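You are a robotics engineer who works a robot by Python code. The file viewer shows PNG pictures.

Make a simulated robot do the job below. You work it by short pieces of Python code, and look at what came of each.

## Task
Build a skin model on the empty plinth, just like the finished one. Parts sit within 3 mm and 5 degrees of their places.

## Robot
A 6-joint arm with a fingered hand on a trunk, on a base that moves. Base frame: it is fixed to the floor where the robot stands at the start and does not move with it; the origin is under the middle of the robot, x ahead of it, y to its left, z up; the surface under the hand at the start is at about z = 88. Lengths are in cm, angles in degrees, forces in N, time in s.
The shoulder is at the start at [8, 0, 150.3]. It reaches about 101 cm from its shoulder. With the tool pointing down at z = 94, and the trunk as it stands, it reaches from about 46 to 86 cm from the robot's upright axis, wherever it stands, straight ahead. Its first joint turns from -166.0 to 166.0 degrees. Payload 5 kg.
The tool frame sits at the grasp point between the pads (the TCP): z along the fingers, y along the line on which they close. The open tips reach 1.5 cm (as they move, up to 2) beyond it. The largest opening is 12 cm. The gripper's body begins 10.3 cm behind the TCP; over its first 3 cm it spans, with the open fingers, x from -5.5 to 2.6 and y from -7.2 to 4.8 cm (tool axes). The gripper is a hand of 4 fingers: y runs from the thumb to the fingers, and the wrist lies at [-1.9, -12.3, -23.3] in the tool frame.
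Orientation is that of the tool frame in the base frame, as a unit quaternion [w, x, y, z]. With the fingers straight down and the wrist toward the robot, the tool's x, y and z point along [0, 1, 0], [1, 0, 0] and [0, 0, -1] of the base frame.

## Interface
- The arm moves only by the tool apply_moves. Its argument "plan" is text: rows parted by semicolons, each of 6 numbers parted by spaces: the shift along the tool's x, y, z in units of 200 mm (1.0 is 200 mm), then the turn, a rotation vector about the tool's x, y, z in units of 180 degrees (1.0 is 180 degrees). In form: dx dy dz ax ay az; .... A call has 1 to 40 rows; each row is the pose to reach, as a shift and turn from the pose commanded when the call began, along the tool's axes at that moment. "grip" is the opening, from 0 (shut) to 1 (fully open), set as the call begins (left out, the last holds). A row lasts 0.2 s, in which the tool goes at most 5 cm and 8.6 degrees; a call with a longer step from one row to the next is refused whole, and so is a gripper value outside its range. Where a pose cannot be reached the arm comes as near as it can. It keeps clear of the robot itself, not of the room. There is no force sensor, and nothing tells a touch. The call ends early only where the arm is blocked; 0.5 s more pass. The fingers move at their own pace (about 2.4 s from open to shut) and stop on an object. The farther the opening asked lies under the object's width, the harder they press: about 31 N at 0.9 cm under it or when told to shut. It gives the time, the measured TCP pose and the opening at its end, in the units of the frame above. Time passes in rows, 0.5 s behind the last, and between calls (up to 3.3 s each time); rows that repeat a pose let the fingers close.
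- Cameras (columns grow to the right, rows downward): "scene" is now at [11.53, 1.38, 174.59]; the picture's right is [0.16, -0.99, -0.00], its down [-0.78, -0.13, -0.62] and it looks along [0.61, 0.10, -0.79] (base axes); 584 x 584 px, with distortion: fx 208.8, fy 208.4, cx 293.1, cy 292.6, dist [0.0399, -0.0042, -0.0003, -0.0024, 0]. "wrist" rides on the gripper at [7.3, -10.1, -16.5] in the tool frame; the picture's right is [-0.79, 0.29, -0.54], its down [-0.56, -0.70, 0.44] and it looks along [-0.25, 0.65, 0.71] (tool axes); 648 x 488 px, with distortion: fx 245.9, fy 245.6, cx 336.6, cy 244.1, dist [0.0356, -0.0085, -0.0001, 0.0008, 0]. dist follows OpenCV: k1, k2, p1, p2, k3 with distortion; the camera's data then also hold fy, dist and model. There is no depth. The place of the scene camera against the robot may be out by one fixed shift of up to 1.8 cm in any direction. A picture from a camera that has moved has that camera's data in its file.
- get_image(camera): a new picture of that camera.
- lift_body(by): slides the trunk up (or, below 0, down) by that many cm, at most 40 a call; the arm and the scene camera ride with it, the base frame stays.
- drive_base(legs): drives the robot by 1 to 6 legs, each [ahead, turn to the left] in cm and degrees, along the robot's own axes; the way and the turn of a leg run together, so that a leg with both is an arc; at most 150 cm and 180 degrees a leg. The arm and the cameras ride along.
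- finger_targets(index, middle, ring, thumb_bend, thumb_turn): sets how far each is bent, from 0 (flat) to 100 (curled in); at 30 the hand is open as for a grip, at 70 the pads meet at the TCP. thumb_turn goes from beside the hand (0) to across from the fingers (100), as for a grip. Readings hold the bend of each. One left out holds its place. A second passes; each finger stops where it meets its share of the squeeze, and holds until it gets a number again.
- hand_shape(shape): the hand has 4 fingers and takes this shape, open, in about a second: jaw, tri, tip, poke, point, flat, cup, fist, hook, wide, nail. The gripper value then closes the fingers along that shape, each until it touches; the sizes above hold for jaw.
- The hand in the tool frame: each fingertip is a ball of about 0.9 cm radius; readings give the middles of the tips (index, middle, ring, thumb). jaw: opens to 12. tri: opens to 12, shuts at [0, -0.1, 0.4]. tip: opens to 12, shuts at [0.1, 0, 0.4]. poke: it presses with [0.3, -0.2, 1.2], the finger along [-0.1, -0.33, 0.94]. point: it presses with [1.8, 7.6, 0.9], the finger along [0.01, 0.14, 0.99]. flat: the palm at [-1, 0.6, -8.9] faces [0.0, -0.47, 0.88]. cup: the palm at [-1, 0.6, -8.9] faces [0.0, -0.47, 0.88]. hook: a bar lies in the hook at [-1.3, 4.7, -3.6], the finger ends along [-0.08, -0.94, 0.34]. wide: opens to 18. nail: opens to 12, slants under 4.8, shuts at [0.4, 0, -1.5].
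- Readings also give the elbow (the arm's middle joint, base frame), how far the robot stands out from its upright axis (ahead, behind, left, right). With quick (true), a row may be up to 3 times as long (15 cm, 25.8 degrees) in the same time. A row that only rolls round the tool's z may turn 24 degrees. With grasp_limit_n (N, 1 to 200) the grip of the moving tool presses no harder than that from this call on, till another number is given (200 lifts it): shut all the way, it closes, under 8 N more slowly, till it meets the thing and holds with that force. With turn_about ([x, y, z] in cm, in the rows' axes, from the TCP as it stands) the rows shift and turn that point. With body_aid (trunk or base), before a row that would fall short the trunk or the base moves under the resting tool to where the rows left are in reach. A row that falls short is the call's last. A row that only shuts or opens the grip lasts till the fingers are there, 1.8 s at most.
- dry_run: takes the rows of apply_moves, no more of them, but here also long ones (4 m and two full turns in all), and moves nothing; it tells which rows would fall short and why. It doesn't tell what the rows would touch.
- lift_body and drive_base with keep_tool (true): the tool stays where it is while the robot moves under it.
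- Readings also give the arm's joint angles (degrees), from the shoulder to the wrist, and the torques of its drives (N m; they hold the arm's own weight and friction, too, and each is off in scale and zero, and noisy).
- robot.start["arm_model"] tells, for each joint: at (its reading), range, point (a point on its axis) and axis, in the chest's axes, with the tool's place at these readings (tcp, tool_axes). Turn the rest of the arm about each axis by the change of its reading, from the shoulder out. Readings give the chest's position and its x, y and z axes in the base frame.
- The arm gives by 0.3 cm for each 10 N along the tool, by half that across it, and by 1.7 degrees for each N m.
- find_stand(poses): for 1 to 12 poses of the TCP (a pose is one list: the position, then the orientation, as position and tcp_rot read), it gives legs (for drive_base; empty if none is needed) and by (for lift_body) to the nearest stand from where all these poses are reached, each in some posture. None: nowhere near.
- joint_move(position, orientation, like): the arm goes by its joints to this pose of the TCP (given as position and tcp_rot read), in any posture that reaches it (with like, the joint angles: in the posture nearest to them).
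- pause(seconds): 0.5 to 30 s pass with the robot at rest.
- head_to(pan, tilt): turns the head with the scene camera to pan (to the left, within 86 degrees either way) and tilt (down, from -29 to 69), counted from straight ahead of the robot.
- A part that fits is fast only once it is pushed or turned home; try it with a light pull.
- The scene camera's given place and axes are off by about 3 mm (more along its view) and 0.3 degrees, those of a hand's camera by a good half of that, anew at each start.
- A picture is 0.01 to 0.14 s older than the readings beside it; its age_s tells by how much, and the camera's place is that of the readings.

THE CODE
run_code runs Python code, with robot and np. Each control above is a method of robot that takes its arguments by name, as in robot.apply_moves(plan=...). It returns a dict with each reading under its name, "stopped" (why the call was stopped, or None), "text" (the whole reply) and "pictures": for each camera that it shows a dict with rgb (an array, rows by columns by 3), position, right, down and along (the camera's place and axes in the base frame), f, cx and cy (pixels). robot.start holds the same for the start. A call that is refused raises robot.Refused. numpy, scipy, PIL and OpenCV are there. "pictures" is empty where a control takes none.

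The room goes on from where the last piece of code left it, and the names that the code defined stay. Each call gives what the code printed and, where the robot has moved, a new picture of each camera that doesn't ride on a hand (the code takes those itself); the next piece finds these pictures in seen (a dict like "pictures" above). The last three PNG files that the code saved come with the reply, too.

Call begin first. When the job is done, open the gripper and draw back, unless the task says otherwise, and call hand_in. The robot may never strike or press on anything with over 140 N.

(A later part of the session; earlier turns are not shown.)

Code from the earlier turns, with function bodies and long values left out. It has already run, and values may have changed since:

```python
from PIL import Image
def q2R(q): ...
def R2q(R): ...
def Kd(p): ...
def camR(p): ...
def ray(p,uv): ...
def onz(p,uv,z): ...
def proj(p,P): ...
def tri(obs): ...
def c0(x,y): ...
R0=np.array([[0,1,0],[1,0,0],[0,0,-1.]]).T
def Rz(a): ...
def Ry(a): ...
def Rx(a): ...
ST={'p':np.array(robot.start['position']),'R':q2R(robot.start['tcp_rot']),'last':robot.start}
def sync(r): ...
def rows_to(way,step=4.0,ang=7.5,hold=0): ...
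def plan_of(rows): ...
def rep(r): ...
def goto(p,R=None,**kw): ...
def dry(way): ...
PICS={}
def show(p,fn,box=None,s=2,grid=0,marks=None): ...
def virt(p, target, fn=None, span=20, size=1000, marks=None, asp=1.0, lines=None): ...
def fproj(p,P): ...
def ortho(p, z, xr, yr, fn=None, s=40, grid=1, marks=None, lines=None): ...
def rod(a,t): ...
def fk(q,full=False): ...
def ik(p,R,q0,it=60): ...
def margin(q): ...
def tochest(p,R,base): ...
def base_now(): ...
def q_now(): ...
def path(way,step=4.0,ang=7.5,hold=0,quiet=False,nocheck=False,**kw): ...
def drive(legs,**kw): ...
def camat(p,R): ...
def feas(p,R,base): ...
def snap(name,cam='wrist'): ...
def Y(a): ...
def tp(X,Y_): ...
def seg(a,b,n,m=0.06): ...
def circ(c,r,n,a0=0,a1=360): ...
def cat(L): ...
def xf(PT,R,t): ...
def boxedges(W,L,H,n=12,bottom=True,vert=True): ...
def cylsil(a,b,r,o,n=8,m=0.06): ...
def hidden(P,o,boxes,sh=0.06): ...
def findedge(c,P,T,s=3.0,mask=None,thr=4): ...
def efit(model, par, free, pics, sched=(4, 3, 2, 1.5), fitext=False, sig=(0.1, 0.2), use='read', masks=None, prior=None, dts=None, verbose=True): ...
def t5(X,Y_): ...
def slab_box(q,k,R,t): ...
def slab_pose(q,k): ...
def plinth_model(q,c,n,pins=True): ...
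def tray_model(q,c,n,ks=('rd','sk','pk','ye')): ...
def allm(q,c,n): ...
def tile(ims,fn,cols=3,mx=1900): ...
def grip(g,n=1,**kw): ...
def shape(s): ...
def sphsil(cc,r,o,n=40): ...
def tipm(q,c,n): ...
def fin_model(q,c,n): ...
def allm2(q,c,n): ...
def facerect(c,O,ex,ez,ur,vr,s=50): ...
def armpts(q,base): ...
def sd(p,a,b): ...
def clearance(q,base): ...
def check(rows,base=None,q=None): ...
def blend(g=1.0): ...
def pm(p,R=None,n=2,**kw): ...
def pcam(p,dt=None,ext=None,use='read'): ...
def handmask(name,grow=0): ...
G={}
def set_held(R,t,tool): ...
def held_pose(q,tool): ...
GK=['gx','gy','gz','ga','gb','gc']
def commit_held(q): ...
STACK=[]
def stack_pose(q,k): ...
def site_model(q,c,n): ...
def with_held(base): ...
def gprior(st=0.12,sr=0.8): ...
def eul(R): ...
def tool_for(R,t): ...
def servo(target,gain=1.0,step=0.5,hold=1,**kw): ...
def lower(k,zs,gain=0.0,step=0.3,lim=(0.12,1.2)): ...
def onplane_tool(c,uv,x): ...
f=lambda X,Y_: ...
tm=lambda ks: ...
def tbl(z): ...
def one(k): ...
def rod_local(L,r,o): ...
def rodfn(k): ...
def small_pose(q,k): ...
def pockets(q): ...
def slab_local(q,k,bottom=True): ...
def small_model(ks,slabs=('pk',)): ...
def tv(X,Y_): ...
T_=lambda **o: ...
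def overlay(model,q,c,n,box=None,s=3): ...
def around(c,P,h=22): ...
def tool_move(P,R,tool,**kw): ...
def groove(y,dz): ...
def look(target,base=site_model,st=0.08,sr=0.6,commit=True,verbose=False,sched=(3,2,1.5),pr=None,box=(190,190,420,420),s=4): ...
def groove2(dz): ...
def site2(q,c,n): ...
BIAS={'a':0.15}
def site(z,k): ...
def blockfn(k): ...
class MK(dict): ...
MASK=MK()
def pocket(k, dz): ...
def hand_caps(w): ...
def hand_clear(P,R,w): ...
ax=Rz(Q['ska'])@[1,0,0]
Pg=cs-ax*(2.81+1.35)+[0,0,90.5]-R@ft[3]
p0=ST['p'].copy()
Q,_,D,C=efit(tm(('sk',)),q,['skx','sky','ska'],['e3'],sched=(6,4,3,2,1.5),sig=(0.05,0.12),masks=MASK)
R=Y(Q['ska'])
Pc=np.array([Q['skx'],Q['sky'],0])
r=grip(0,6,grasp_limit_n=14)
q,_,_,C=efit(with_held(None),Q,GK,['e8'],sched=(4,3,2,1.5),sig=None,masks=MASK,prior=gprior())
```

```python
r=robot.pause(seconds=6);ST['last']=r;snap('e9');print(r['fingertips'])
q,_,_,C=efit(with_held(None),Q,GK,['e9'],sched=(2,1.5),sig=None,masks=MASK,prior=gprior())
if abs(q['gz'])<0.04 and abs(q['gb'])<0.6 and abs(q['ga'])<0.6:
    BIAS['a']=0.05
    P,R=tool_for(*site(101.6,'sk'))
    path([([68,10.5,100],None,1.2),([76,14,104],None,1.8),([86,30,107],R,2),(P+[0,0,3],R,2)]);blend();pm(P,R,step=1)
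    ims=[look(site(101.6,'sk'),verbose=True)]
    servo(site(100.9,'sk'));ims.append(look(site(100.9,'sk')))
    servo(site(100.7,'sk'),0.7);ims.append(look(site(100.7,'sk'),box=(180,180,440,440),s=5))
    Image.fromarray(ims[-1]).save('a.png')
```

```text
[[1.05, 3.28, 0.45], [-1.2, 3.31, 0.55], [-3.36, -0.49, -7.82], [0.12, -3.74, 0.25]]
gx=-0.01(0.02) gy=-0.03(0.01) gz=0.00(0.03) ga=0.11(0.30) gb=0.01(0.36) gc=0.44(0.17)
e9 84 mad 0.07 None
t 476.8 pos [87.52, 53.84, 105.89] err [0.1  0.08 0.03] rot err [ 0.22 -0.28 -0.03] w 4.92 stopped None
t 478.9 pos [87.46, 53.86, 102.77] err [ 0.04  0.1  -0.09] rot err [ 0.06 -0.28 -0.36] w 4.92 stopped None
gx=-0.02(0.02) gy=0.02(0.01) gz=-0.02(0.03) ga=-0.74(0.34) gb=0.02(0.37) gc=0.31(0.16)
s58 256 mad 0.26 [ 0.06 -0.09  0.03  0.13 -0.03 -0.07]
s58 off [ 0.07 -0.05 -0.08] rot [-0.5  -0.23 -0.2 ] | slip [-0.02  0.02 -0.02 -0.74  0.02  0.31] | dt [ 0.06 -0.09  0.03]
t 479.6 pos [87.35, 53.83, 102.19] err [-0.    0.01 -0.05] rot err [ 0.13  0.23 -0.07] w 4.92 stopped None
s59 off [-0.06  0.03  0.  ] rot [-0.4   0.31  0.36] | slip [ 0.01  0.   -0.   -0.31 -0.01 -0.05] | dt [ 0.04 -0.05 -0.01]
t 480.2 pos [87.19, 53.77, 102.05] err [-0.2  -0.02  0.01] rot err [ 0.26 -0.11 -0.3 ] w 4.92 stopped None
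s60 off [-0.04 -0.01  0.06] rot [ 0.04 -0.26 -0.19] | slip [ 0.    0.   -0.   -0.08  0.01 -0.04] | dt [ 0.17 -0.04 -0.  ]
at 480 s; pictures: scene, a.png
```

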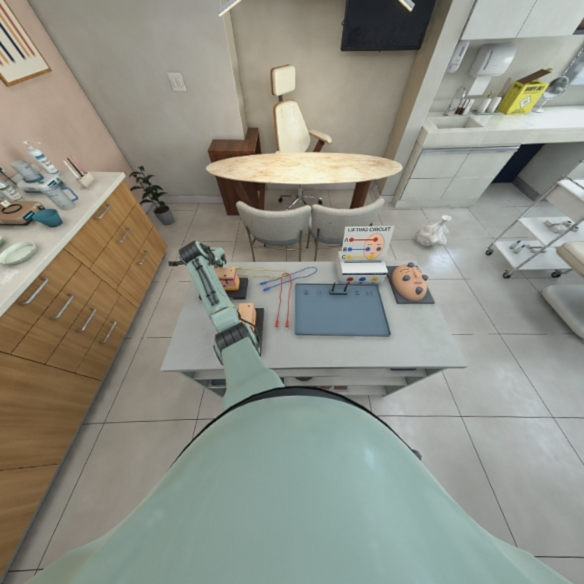

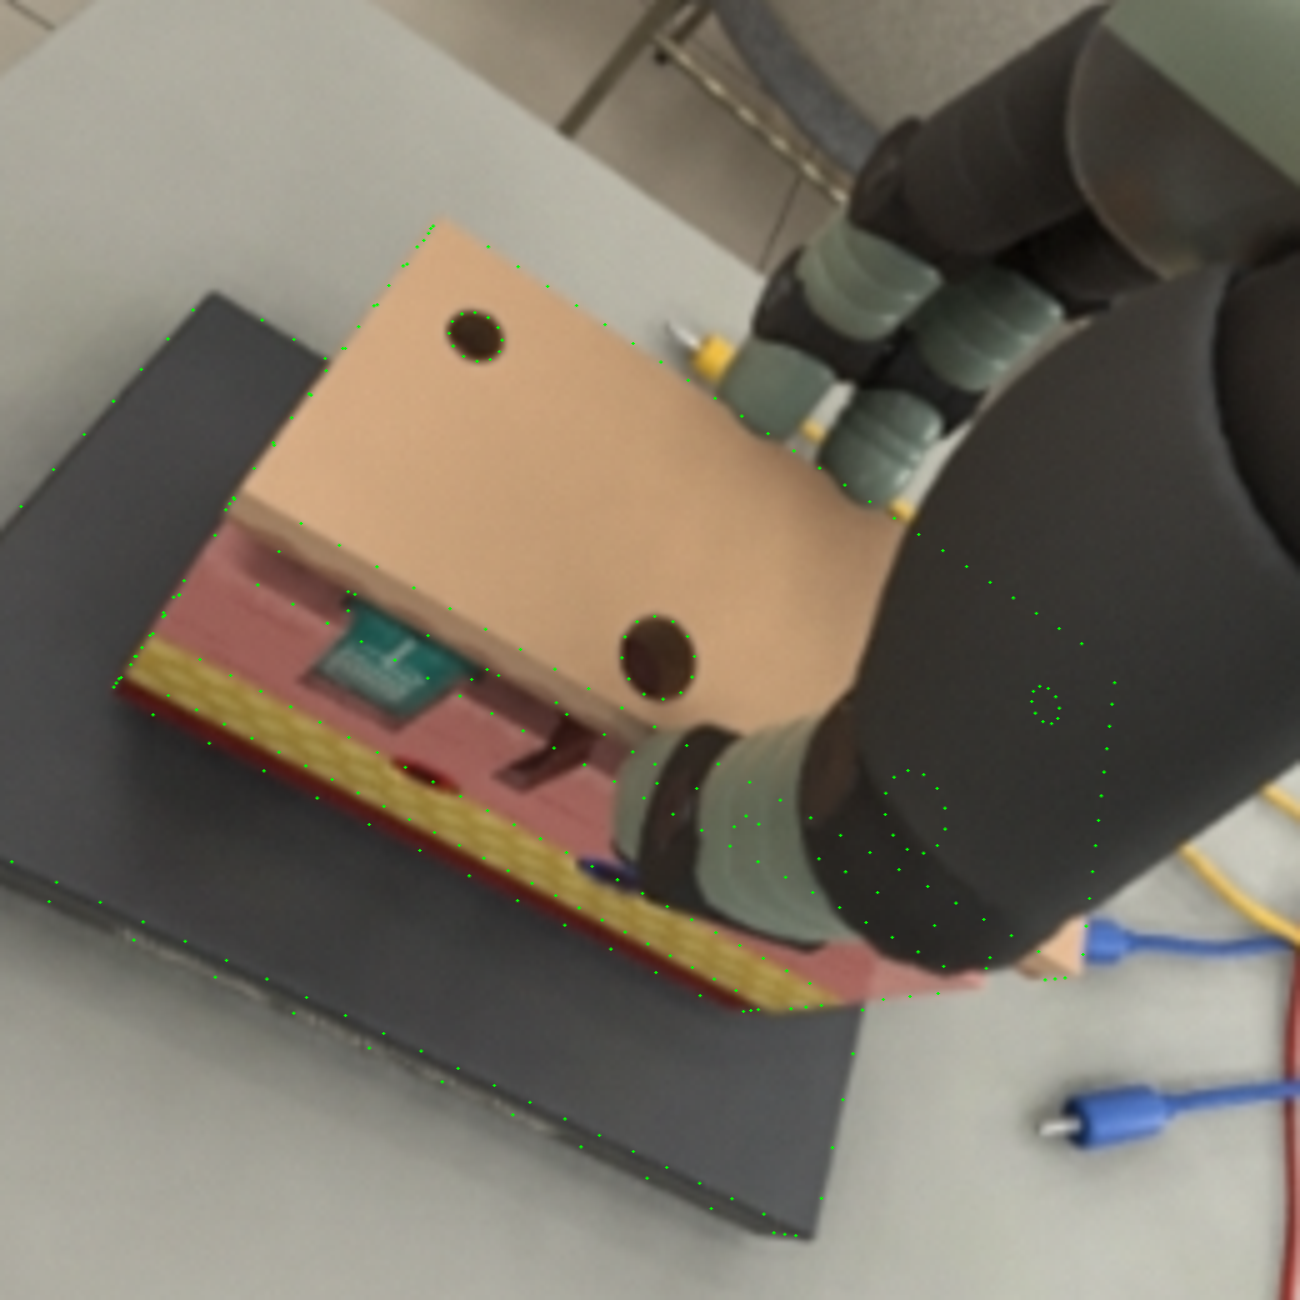

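```python
def site(z,k): return Rz(Q['pa']+BIAS['a']),np.array([Q['px']-0.02,Q['py']-0.03,z+Q[k+'H']])
ims=lower('sk',[100.3,100.0,99.7,99.45],gain=0.4,step=0.2,lim=(0.12,0.9))
tile(ims[-2:],'a.png',2)
```

```text
s61 off [0.06 0.08 0.01] rot [-0.01 -0.19 -0.25] | slip [ 0.   -0.   -0.   -0.04 -0.01 -0.02] | dt [ 0.06 -0.11 -0.01]
  z 100.3 torq [-0.4, 41.98, -0.34, 12.32, -0.51, 1.15, -0.17]
s62 off [0.02 0.05 0.01] rot [ 0.02 -0.16 -0.14] | slip [-0.01 -0.01  0.   -0.03  0.04  0.16] | dt [0.13 0.02 0.02]
  z 100.0 torq [-0.29, 40.1, 0.43, 12.55, -0.38, 1.13, -0.14]
s63 off [-0.02 -0.04 -0.04] rot [0.4  0.44 0.15] | slip [ 0.    0.01 -0.    0.31  0.07 -0.22] | dt [ 0.08 -0.1  -0.03]
  z 99.7 torq [-0.6, 40.09, 0.71, 12.62, -0.31, 1.0, -0.23]
s64 off [-0.01 -0.01  0.04] rot [0.12 0.09 0.19] | slip [-0.01 -0.    0.    0.03 -0.02  0.08] | dt [ 0.08  0.01 -0.05]
  z 99.45 torq [-0.7, 40.09, 1.18, 13.2, -0.43, 1.12, -0.13]
at 483 s; pictures: scene, a.png
```

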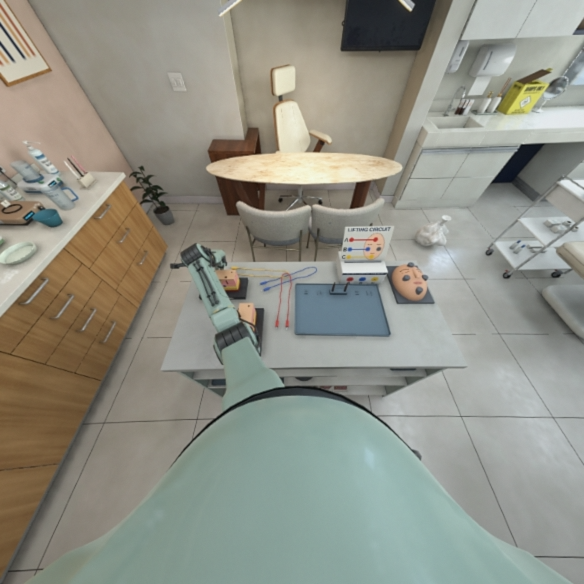

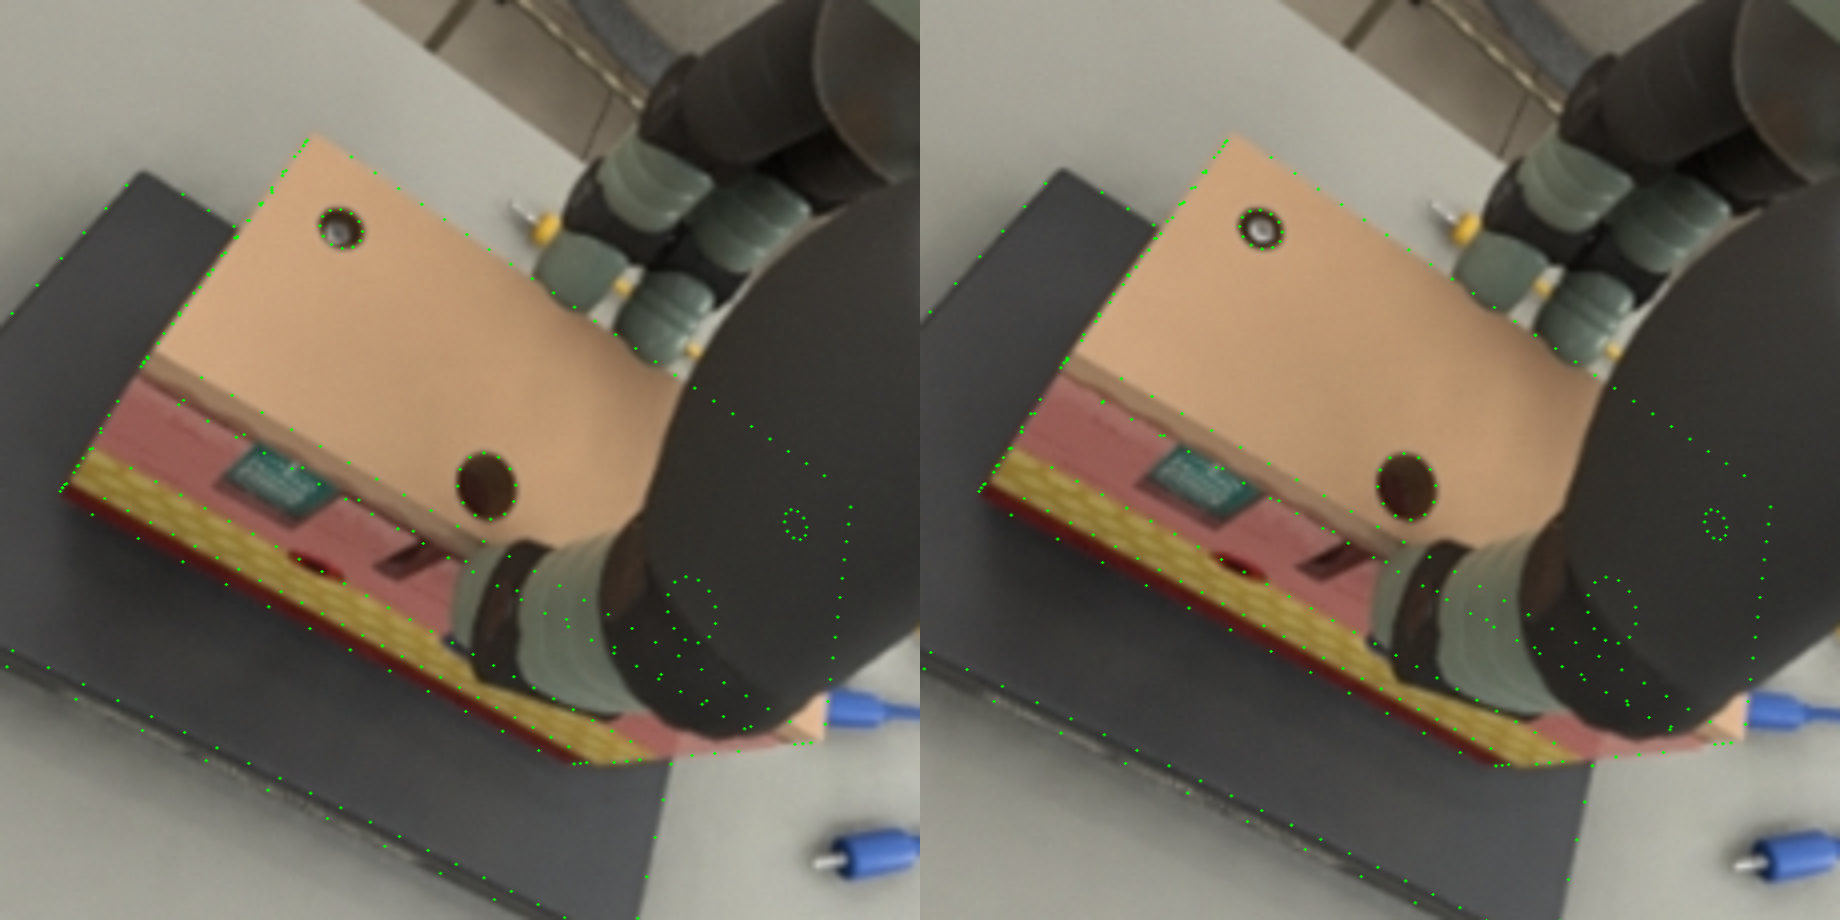

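```python
r=goto(ST['p']+[0,0,-0.13],None,hold=1);print(r['joint torques'])
r=grip(7.4/12,5)
goto(ST['p']+[0,0,7],None,step=2);blend()
goto([82,47,107],Y(-4));snap('c9')
goto([80,55,107],Y(-35));snap('c10')
STACK[:]=['rd','ye','pk','sk']
Q,_,D,C=efit(site_model,Q,['skdx','skdy','skdz','skda','pkdx','pkdy'],['c9','c10'],sched=(2,1.5,1.2),sig=(0.08,0.15),masks=MASK)
tile([overlay(site_model,Q,C[n],n,b,4.4) for n,b in(('c9',(140,110,355,325)),('c10',(200,130,415,345)))],'a.png',2)
path([([84,46,112],Y(-4)),([80,25,111],None),([72,0,104],None)]);blend()
shape('tip');r=grip(2.4/12,4,grasp_limit_n=15)
goto([72,-8,100],Y(0));snap('h1')
goto([73,5,100],Y(-55));snap('h2')
goto([72,-9,100],Y(35));snap('h3')
tile([show(n,None,around(pcam(PICS[n]),[80.5,-2.3,93],70),4.4) for n in('h1','h2','h3')],'b.png',3)
```

```text
t 483.7 pos [87.32, 53.66, 100.81] err [-0.05 -0.09  0.2 ] rot err [ 0.11 -0.02 -0.15] w 4.91 stopped None
[-0.3, 39.75, 0.13, 11.47, -0.4, 0.97, -0.13]
t 487.2 pos [87.36, 53.76, 107.54] err [-0.01  0.01 -0.07] rot err [ 0.11 -0.02 -0.15] w 7.48 stopped None
t 488.3 pos [81.83, 47.01, 107.25] err [-0.17  0.01  0.25] rot err [ 0.31 -0.34  0.19] w 7.48 stopped None
t 489.9 pos [79.98, 55.07, 107.12] err [-0.02  0.07  0.12] rot err [ 0.21 -0.15 -0.23] w 7.48 stopped None
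skdx=-0.02(0.02) skdy=-0.03(0.02) skdz=0.16(0.04) skda=0.16(0.11) pkdx=-0.04(0.02) pkdy=-0.04(0.03)
c9 285 mad 0.13 [ 0.07 -0.05 -0.02  0.01 -0.07 -0.02]
c10 308 mad 0.15 [ 0.11 -0.06  0.05 -0.08 -0.16 -0.05]
t 494.1 pos [72.12, -0.0, 103.91] err [ 0.12 -0.   -0.09] rot err [ 0.16 -0.01 -0.13] w 7.48 stopped None
t 498.9 pos [71.76, -8.11, 99.99] err [-0.24 -0.11 -0.01] rot err [-0.16 -0.16  0.16] w 2.05 stopped None
t 501.1 pos [72.89, 5.12, 100.22] err [-0.11  0.12  0.22] rot err [-0.12 -0.4   0.17] w 2.05 stopped None
t 504.0 pos [71.72, -9.13, 100.14] err [-0.28 -0.13  0.14] rot err [-0.11 -0.2  -0.03] w 2.05 stopped None
at 504 s; pictures: scene, a.png, b.png
```

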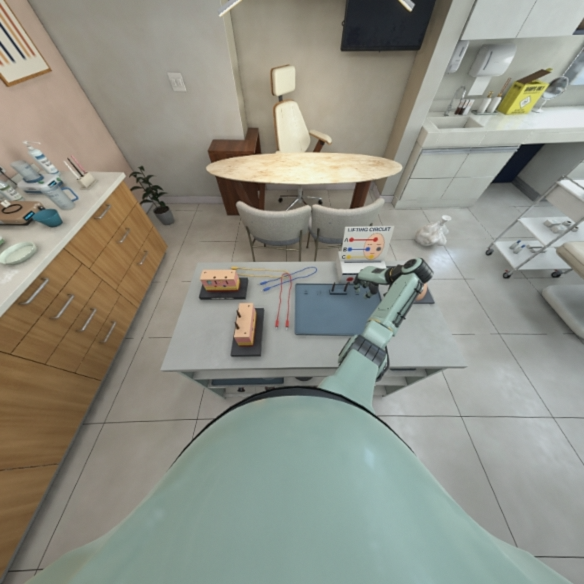

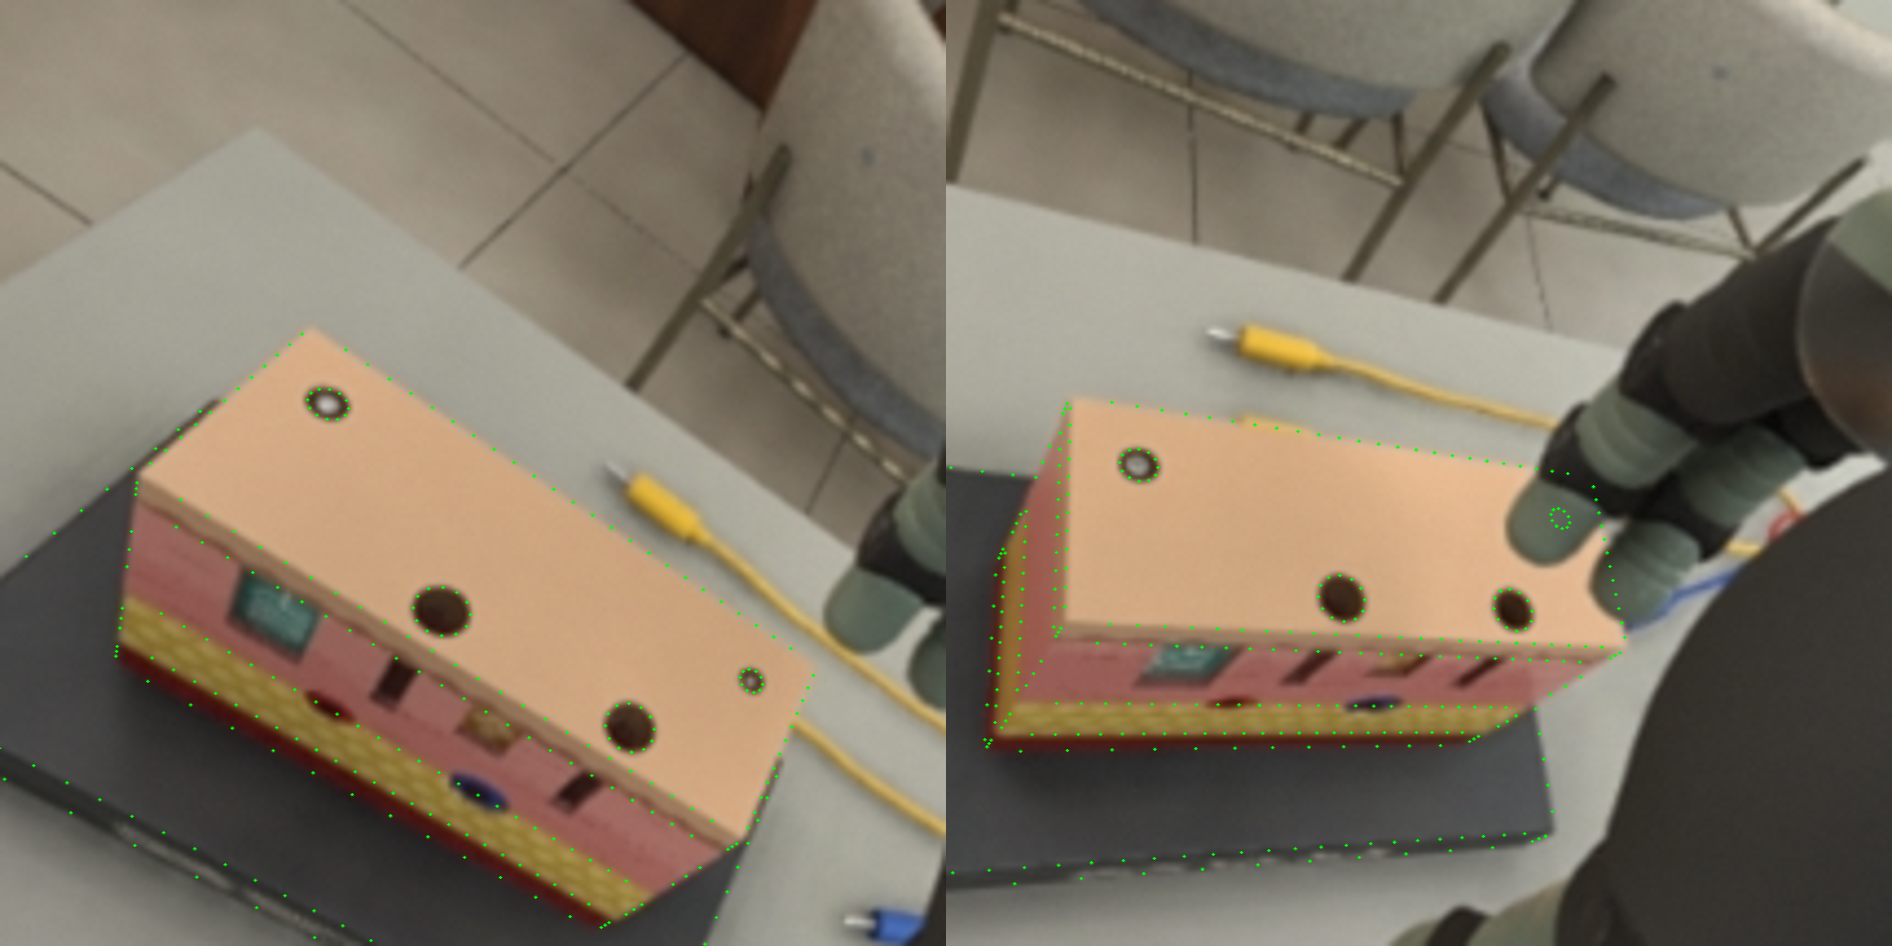

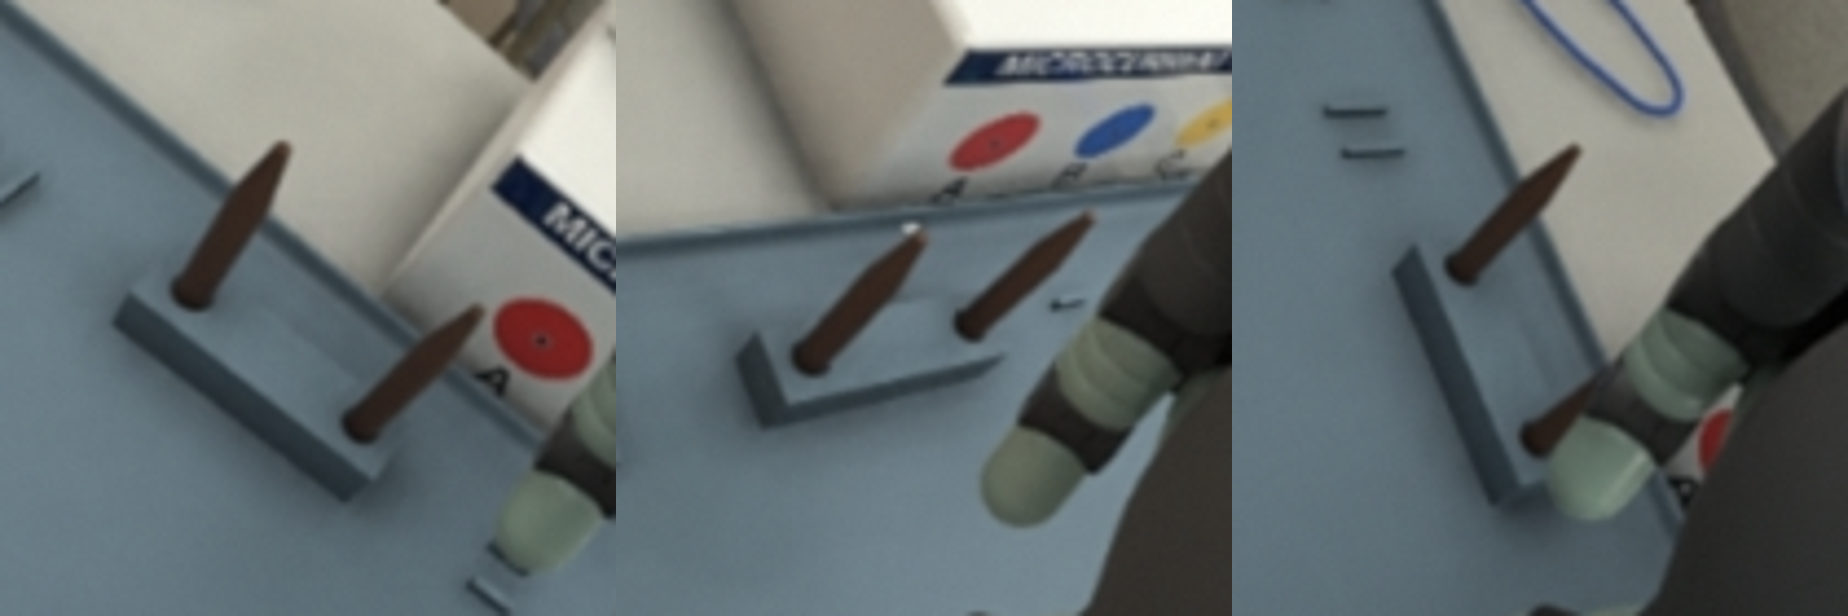

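```python
def hair_local(q,o,z0=0.0):
    # origin at the bottom centre
    r=q['hr'];E=[cylsil([0,0,z0],[0,0,q['hc']],r,o,12,0.05)]
    w=np.array([o[0],o[1],0.]);w/=np.linalg.norm(w);s=np.cross([0,0,1.],w)
    for sg in(1,-1): E.append(seg(s*sg*r+[0,0,q['hc']],s*sg*q['ht']+[0,0,q['hl']],5,.15))
    E.append(seg(s*0.05+[0,0,q['hl']]-w*q['ht'],-s*0.05+[0,0,q['hl']]-w*q['ht'],2))
    if z0==0:
        a=np.radians([-50,-25,0,25,50])[:,None];E.append((r*(np.cos(a)*w+np.sin(a)*s),-np.sin(a)*w+np.cos(a)*s))
    return cat(E)
def hair_pose(q,k): return Rx(q[k+'tx'])@Ry(q[k+'ty']),np.array([q[k+'x'],q[k+'y'],q['hz']])
def hairs_model(ks):
    def m(q,c,n):
        E=[]
        for k in ks:
            R,t=hair_pose(q,k);E.append(xf(hair_local(q,R.T@(c['position']-t),2.3),R,t))
        R=Rz(q['ka']);t=np.array([q['kx'],q['ky'],q['kz']]);W,L=q['kW'],q['kL']
        E.append(xf(cat([seg((-W/2,-L/2,z),(-W/2,L/2,z),14) for z in(0,q['tz']-q['kz'])]+[seg((-W/2,y,0),(W/2,y,0),4,.2) for y in(L/2,-L/2)]+[seg((-W/2,y,0),(-W/2,y,q['tz']-q['kz']),3,.25) for y in(L/2,-L/2)]+[circ((0,y,0),q['kr'],6,130,250) for y in(3,-3)]),R,t))
        return (*cat(E),[])
    return m
Q.update(hr=.5,hc=6.3,hl=8.7,ht=.17,hz=88.75,hax=80.76,hay=0.65,hbx=80.33,hby=-5.33,hatx=0,haty=0,hbtx=0,hbty=0,ka=-4.1,kx=80.55,ky=-2.34,kz=90.5,kW=2.4,kL=8.4,kr=.6)
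hm=hairs_model(['ha','hb'])
Q,_,D,C=efit(hm,Q,['hr','hc','hl','ht','hax','hay','hbx','hby','hatx','haty','hbtx','hbty','ka','kx','ky','kz','kW','kL','kr'],['h1','h2','h3','g3','g1'],sched=(3,2,1.5),sig=(0.06,0.12),masks=MASK,prior=dict(hatx=(0,1.5),haty=(0,1.5),hbtx=(0,1.5),hbty=(0,1.5)))
tile([overlay(hm,Q,C[n],n,around(C[n],[80.5,-2.3,93],55),5.6) for n in('h1','h2','h3')],'b.png',3)
```

```text
hr=0.50(0.00) hc=6.49(0.11) hl=8.62(0.04) ht=0.19(0.02) hax=80.69(0.05) hay=0.54(0.04) hbx=80.12(0.05) hby=-5.43(0.04) hatx=-0.01(0.18) haty=0.14(0.33) hbtx=-0.04(0.25) hbty=-0.06(0.39) ka=-5.61(0.15) kx=80.44(0.09) ky=-2.45(0.03) kz=90.57(0.02) kW=2.51(0.16) kL=8.41(0.03) kr=0.62(0.07)
h1 124 mad 0.07 [ 0.03  0.01  0.04  0.02 -0.04 -0.01]
h2 105 mad 0.07 [-0.13  0.02 -0.05  0.05  0.1  -0.05]
h3 106 mad 0.10 [ 0.09  0.04  0.08  0.09 -0.09 -0.03]
g3 123 mad 0.12 [ 0.01 -0.02 -0.03 -0.04  0.01 -0.01]
g1 124 mad 0.06 [ 0.   -0.05 -0.   -0.02 -0.01 -0.03]
at 504 s; pictures: b.png
```

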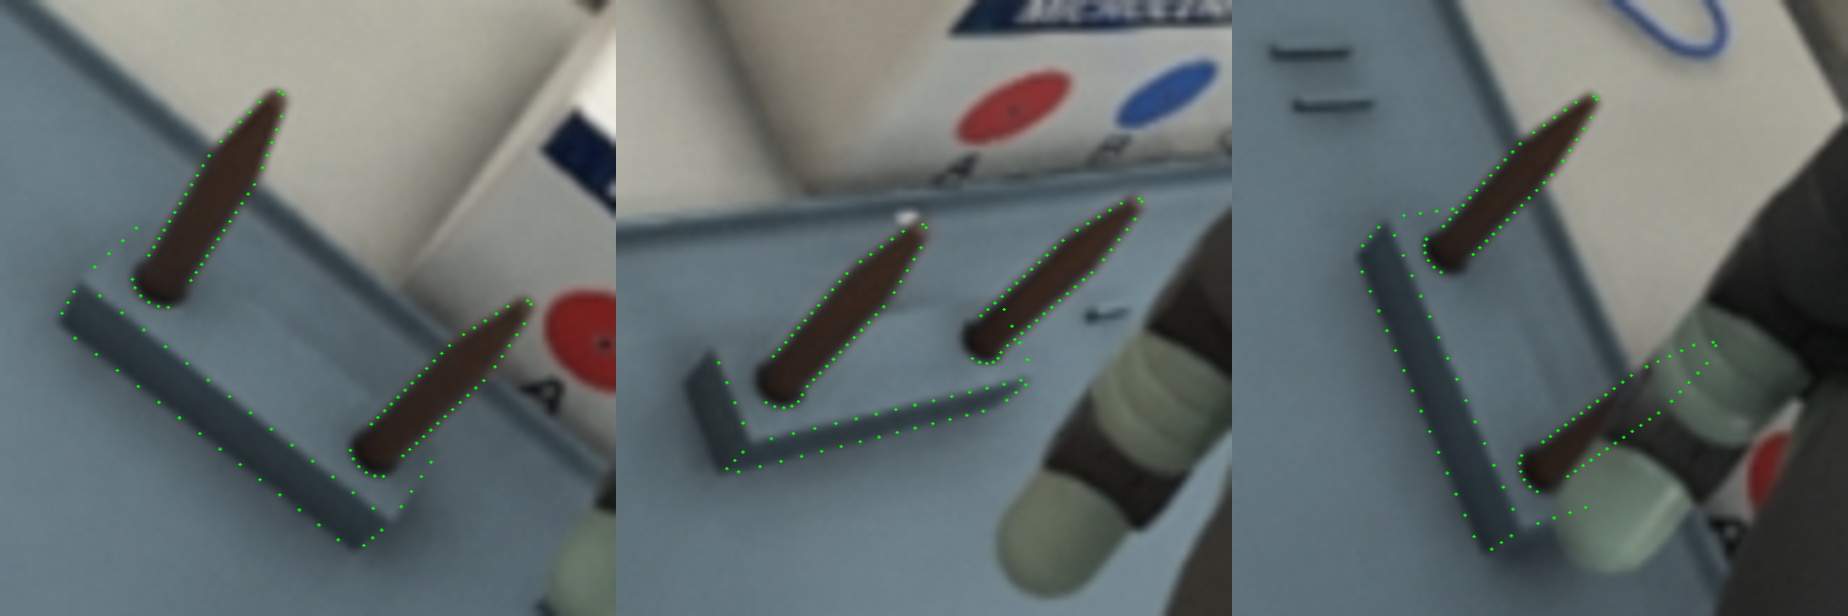

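```python
def pick_hair(k,others):
    hm=hairs_model([k]+others)
    r=grip(2.3/12,3,grasp_limit_n=15);ft=np.array(r['fingertips']);print(ft[0],ft[3])
    R=Y(-4);Rh,th=hair_pose(Q,k);Pg=th+Rh@[0,0,5.65]-R@[0.08,-0.05,0.43]
    blend();path([([74,Pg[1],103],R),(Pg+[0,0,7],R)]);blend();pm(Pg+[0,0,4.5],R,step=1);n=k+'1';snap(n)
    _,_,D,C=efit(hm,Q,[],[n],sched=(3,2,1.5),sig=(0.06,0.12),masks=MASK);print(C[n]['tool'][0]-Pg)
    i1=overlay(hm,Q,C[n],n,(240,230,380,370),6)
    if np.abs(D[n][:3]).max()>0.3: return [i1],None
    tool_move(Pg+[0,0,0.6],R,C[n]['tool'],step=0.7,hold=1);n=k+'2';snap(n)
    _,_,D,C=efit(hm,Q,[],[n],sched=(3,2,1.5),sig=(0.06,0.12),masks=MASK);print(C[n]['tool'][0]-Pg)
    tool_move(Pg,R,C[n]['tool'],step=0.3,hold=1);n=k+'3';snap(n)
    _,_,D,C=efit(hm,Q,[],[n],sched=(3,2,1.5),sig=(0.06,0.12),masks=MASK);print(C[n]['tool'][0]-Pg)
    return [i1,overlay(hm,Q,C[n],n,(240,230,380,370),6)],C[n]
ims,ch=pick_hair('hb',['ha']);tile(ims,'a.png',2)
```

```text
[0.07 2.15 0.53] [-0.04 -2.21  0.38]
t 506.9 pos [80.07, -5.32, 101.9] err [-0.09  0.19  0.07] rot err [-0.07  0.41  0.03] w 2.04 stopped None
t 508.9 pos [80.26, -5.42, 99.26] err [ 0.1   0.09 -0.07] rot err [0.01 0.16 0.03] w 2.04 stopped None

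hb1 123 mad 0.07 [-0.04 -0.05 -0.03 -0.02  0.01  0.  ]
[0.09 0.03 4.48]
t 510.5 pos [80.21, -5.58, 95.32] err [ 0.14 -0.04 -0.13] rot err [-0.02  0.31  0.04] w 2.04 stopped None

hb2 120 mad 0.09 [ 0.02  0.03 -0.03 -0.02 -0.02  0.02]
[ 0.06 -0.05  0.48]
t 511.3 pos [80.11, -5.46, 94.8] err [ 0.1   0.03 -0.17] rot err [-0.09  0.13  0.11] w 2.04 stopped None

hb3 121 mad 0.09 [-0.   -0.01 -0.02 -0.01 -0.03 -0.01]
[-0.03  0.05 -0.03]
at 511 s; pictures: scene, a.png
```

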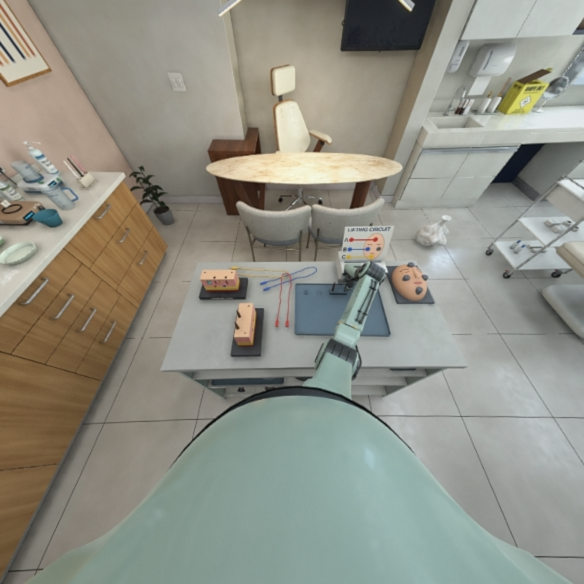

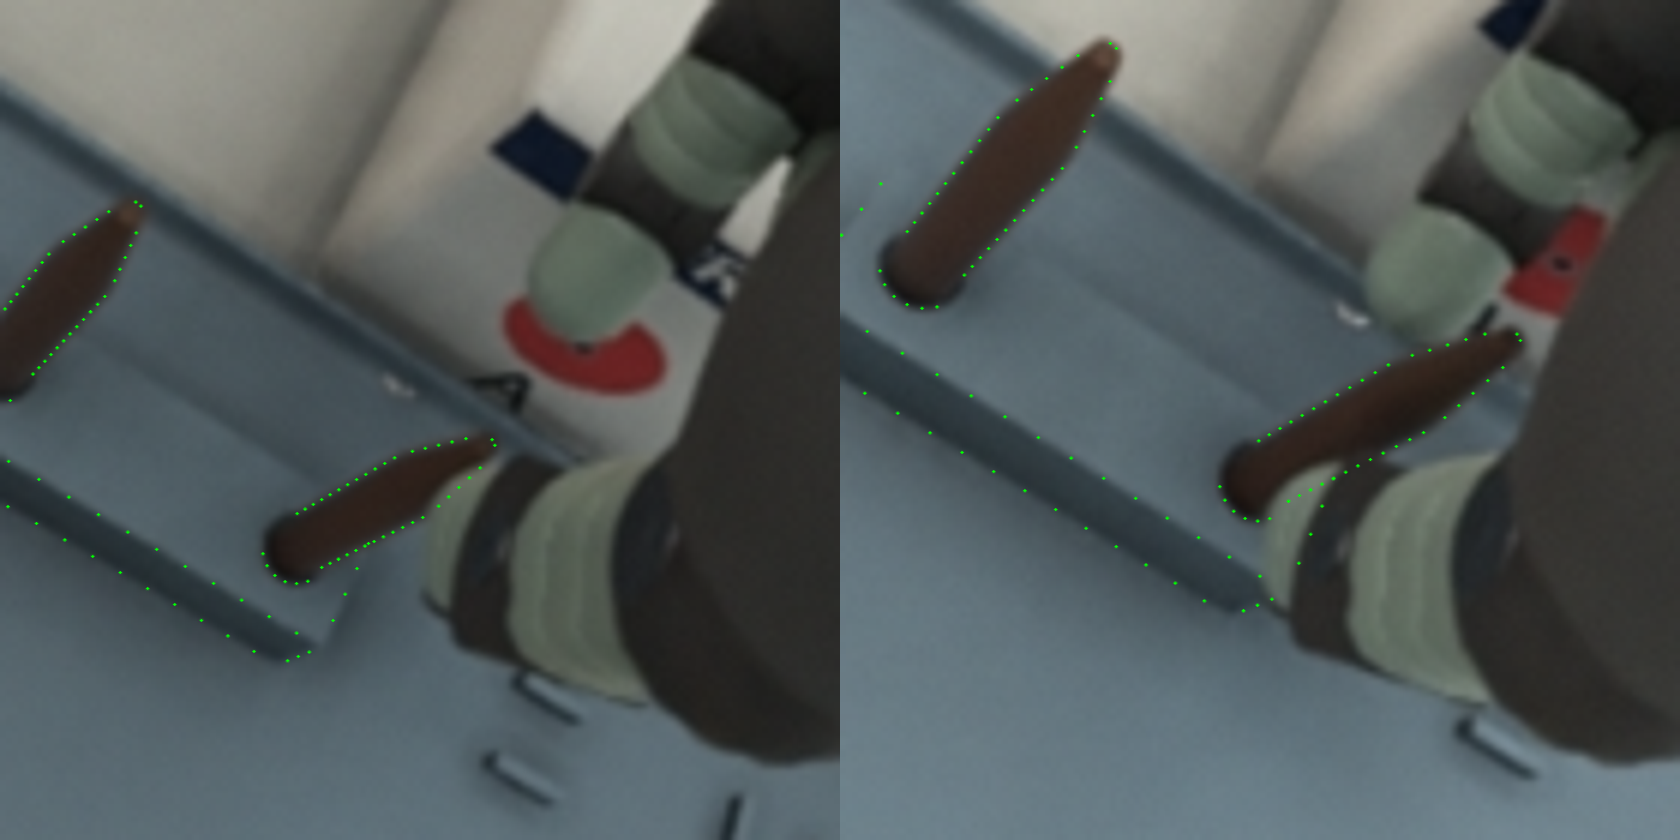

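```python
def hairfn(q,c,R,t): return xf(hair_local(q,R.T@(c['position']-t)),R,t),[]
G['k']='hair';G['fn']=hairfn;set_held(*hair_pose(Q,'hb'),ch['tool']);print(G['t'],eul(R0@G['R']))
r=grip(0,8,grasp_limit_n=6);rep(r);print(r['fingertips']);snap('hb4')
goto(ST['p']+[0,0,1.2],None,step=0.4);snap('hb5')
goto(ST['p']+[0,0,2.3],None,step=0.5);snap('hb6');print(ST['last']['fingertips'])
tile([show(n,None,(285,265,365,345),7.5) for n in('hb4','hb5')]+[overlay(with_held(None),Q,pcam(PICS['hb6']),'hb6',(285,265,365,345),7.5)],'a.png',3)
```

```text
[ 0.03 -0.04  6.05] [-0.    0.24  3.94]
t 513.9 pos [80.12, -5.47, 94.83] err [ 0.11  0.02 -0.14] rot err [-0.09  0.13  0.11] w 0.1 stopped None
[[0.35, 1.2, 0.59], [-1.06, -0.34, -6.89], [-3.37, -0.58, -7.74], [-0.02, -1.16, 0.48]]
t 515.0 pos [80.06, -5.4, 96.14] err [ 0.05  0.09 -0.03] rot err [-0.09 -0.04  0.11] w 0.16 stopped None
t 516.3 pos [80.15, -5.58, 98.38] err [ 0.14 -0.09 -0.09] rot err [-0.09 -0.04  0.11] w 0.16 stopped None
[[0.35, 1.2, 0.59], [-1.06, -0.34, -6.89], [-3.36, -0.5, -7.78], [-0.02, -1.16, 0.48]]
at 516 s; pictures: scene, a.png
```

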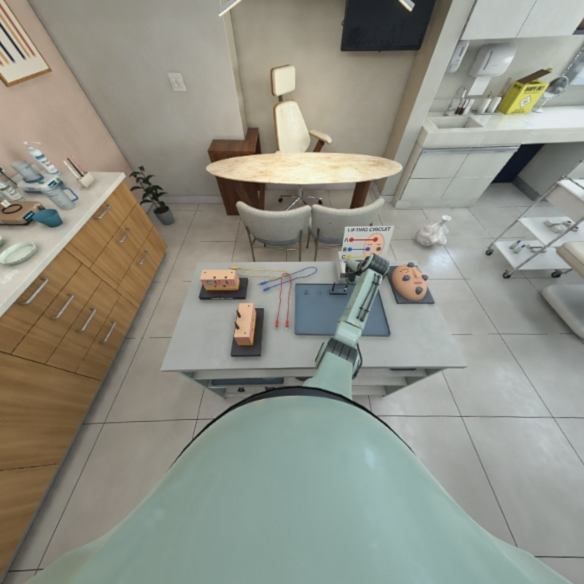

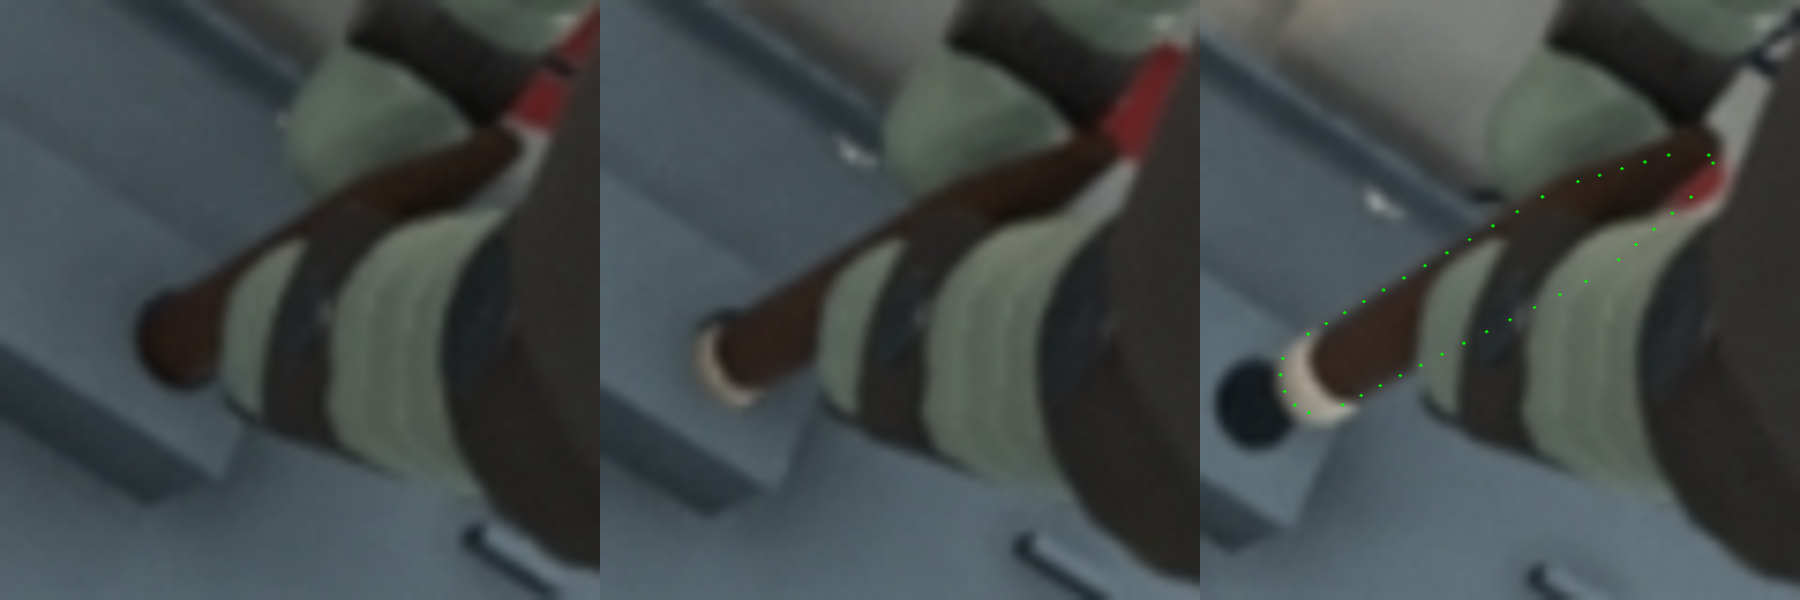

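```python
def hole(i,dz):
    R,t=stack_pose(Q,'sk');return R,t+R@[Q['ax'],Q['ay%d'%i],dz]
set_held(Rz(-4),hair_pose(Q,'hb')[1],ch['tool'])
P,R=tool_for(*hole(1,1.5))
path([(ST['p']+[-0.5,0,7],None,1.5),([79,-3,109],None,2),([85,30,112],R,3),(P+[0,0,3],R,2.5)]);blend();pm(P,R,step=1);snap('hb7')
_,_,D,C=efit(site_model,Q,[],['hb7'],sched=(3,2,1.5),sig=(0.08,0.15),masks=MASK)
def bright(n,box,s,g=0.6):
    im=np.array(show(n,None,box,s,grid=5)).astype(float)/255;return (im**g*255).astype(np.uint8)
tile([bright(n,(290,272,362,332),13) for n in('hb3','hb4','hb6','hb7')],'a.png',2)
```

```text
t 523.1 pos [85.75, 54.96, 111.13] err [ 0.22 -0.08 -0.04] rot err [ 0.2  -0.03 -0.19] w 0.1 stopped None
t 525.3 pos [85.45, 55.13, 108.21] err [-0.08  0.09  0.04] rot err [-0.12  0.14  0.13] w 0.02 stopped None

hb7 231 mad 0.26 [ 0.15 -0.09  0.05 -0.06 -0.2   0.05]
at 525 s; pictures: scene, a.png
```

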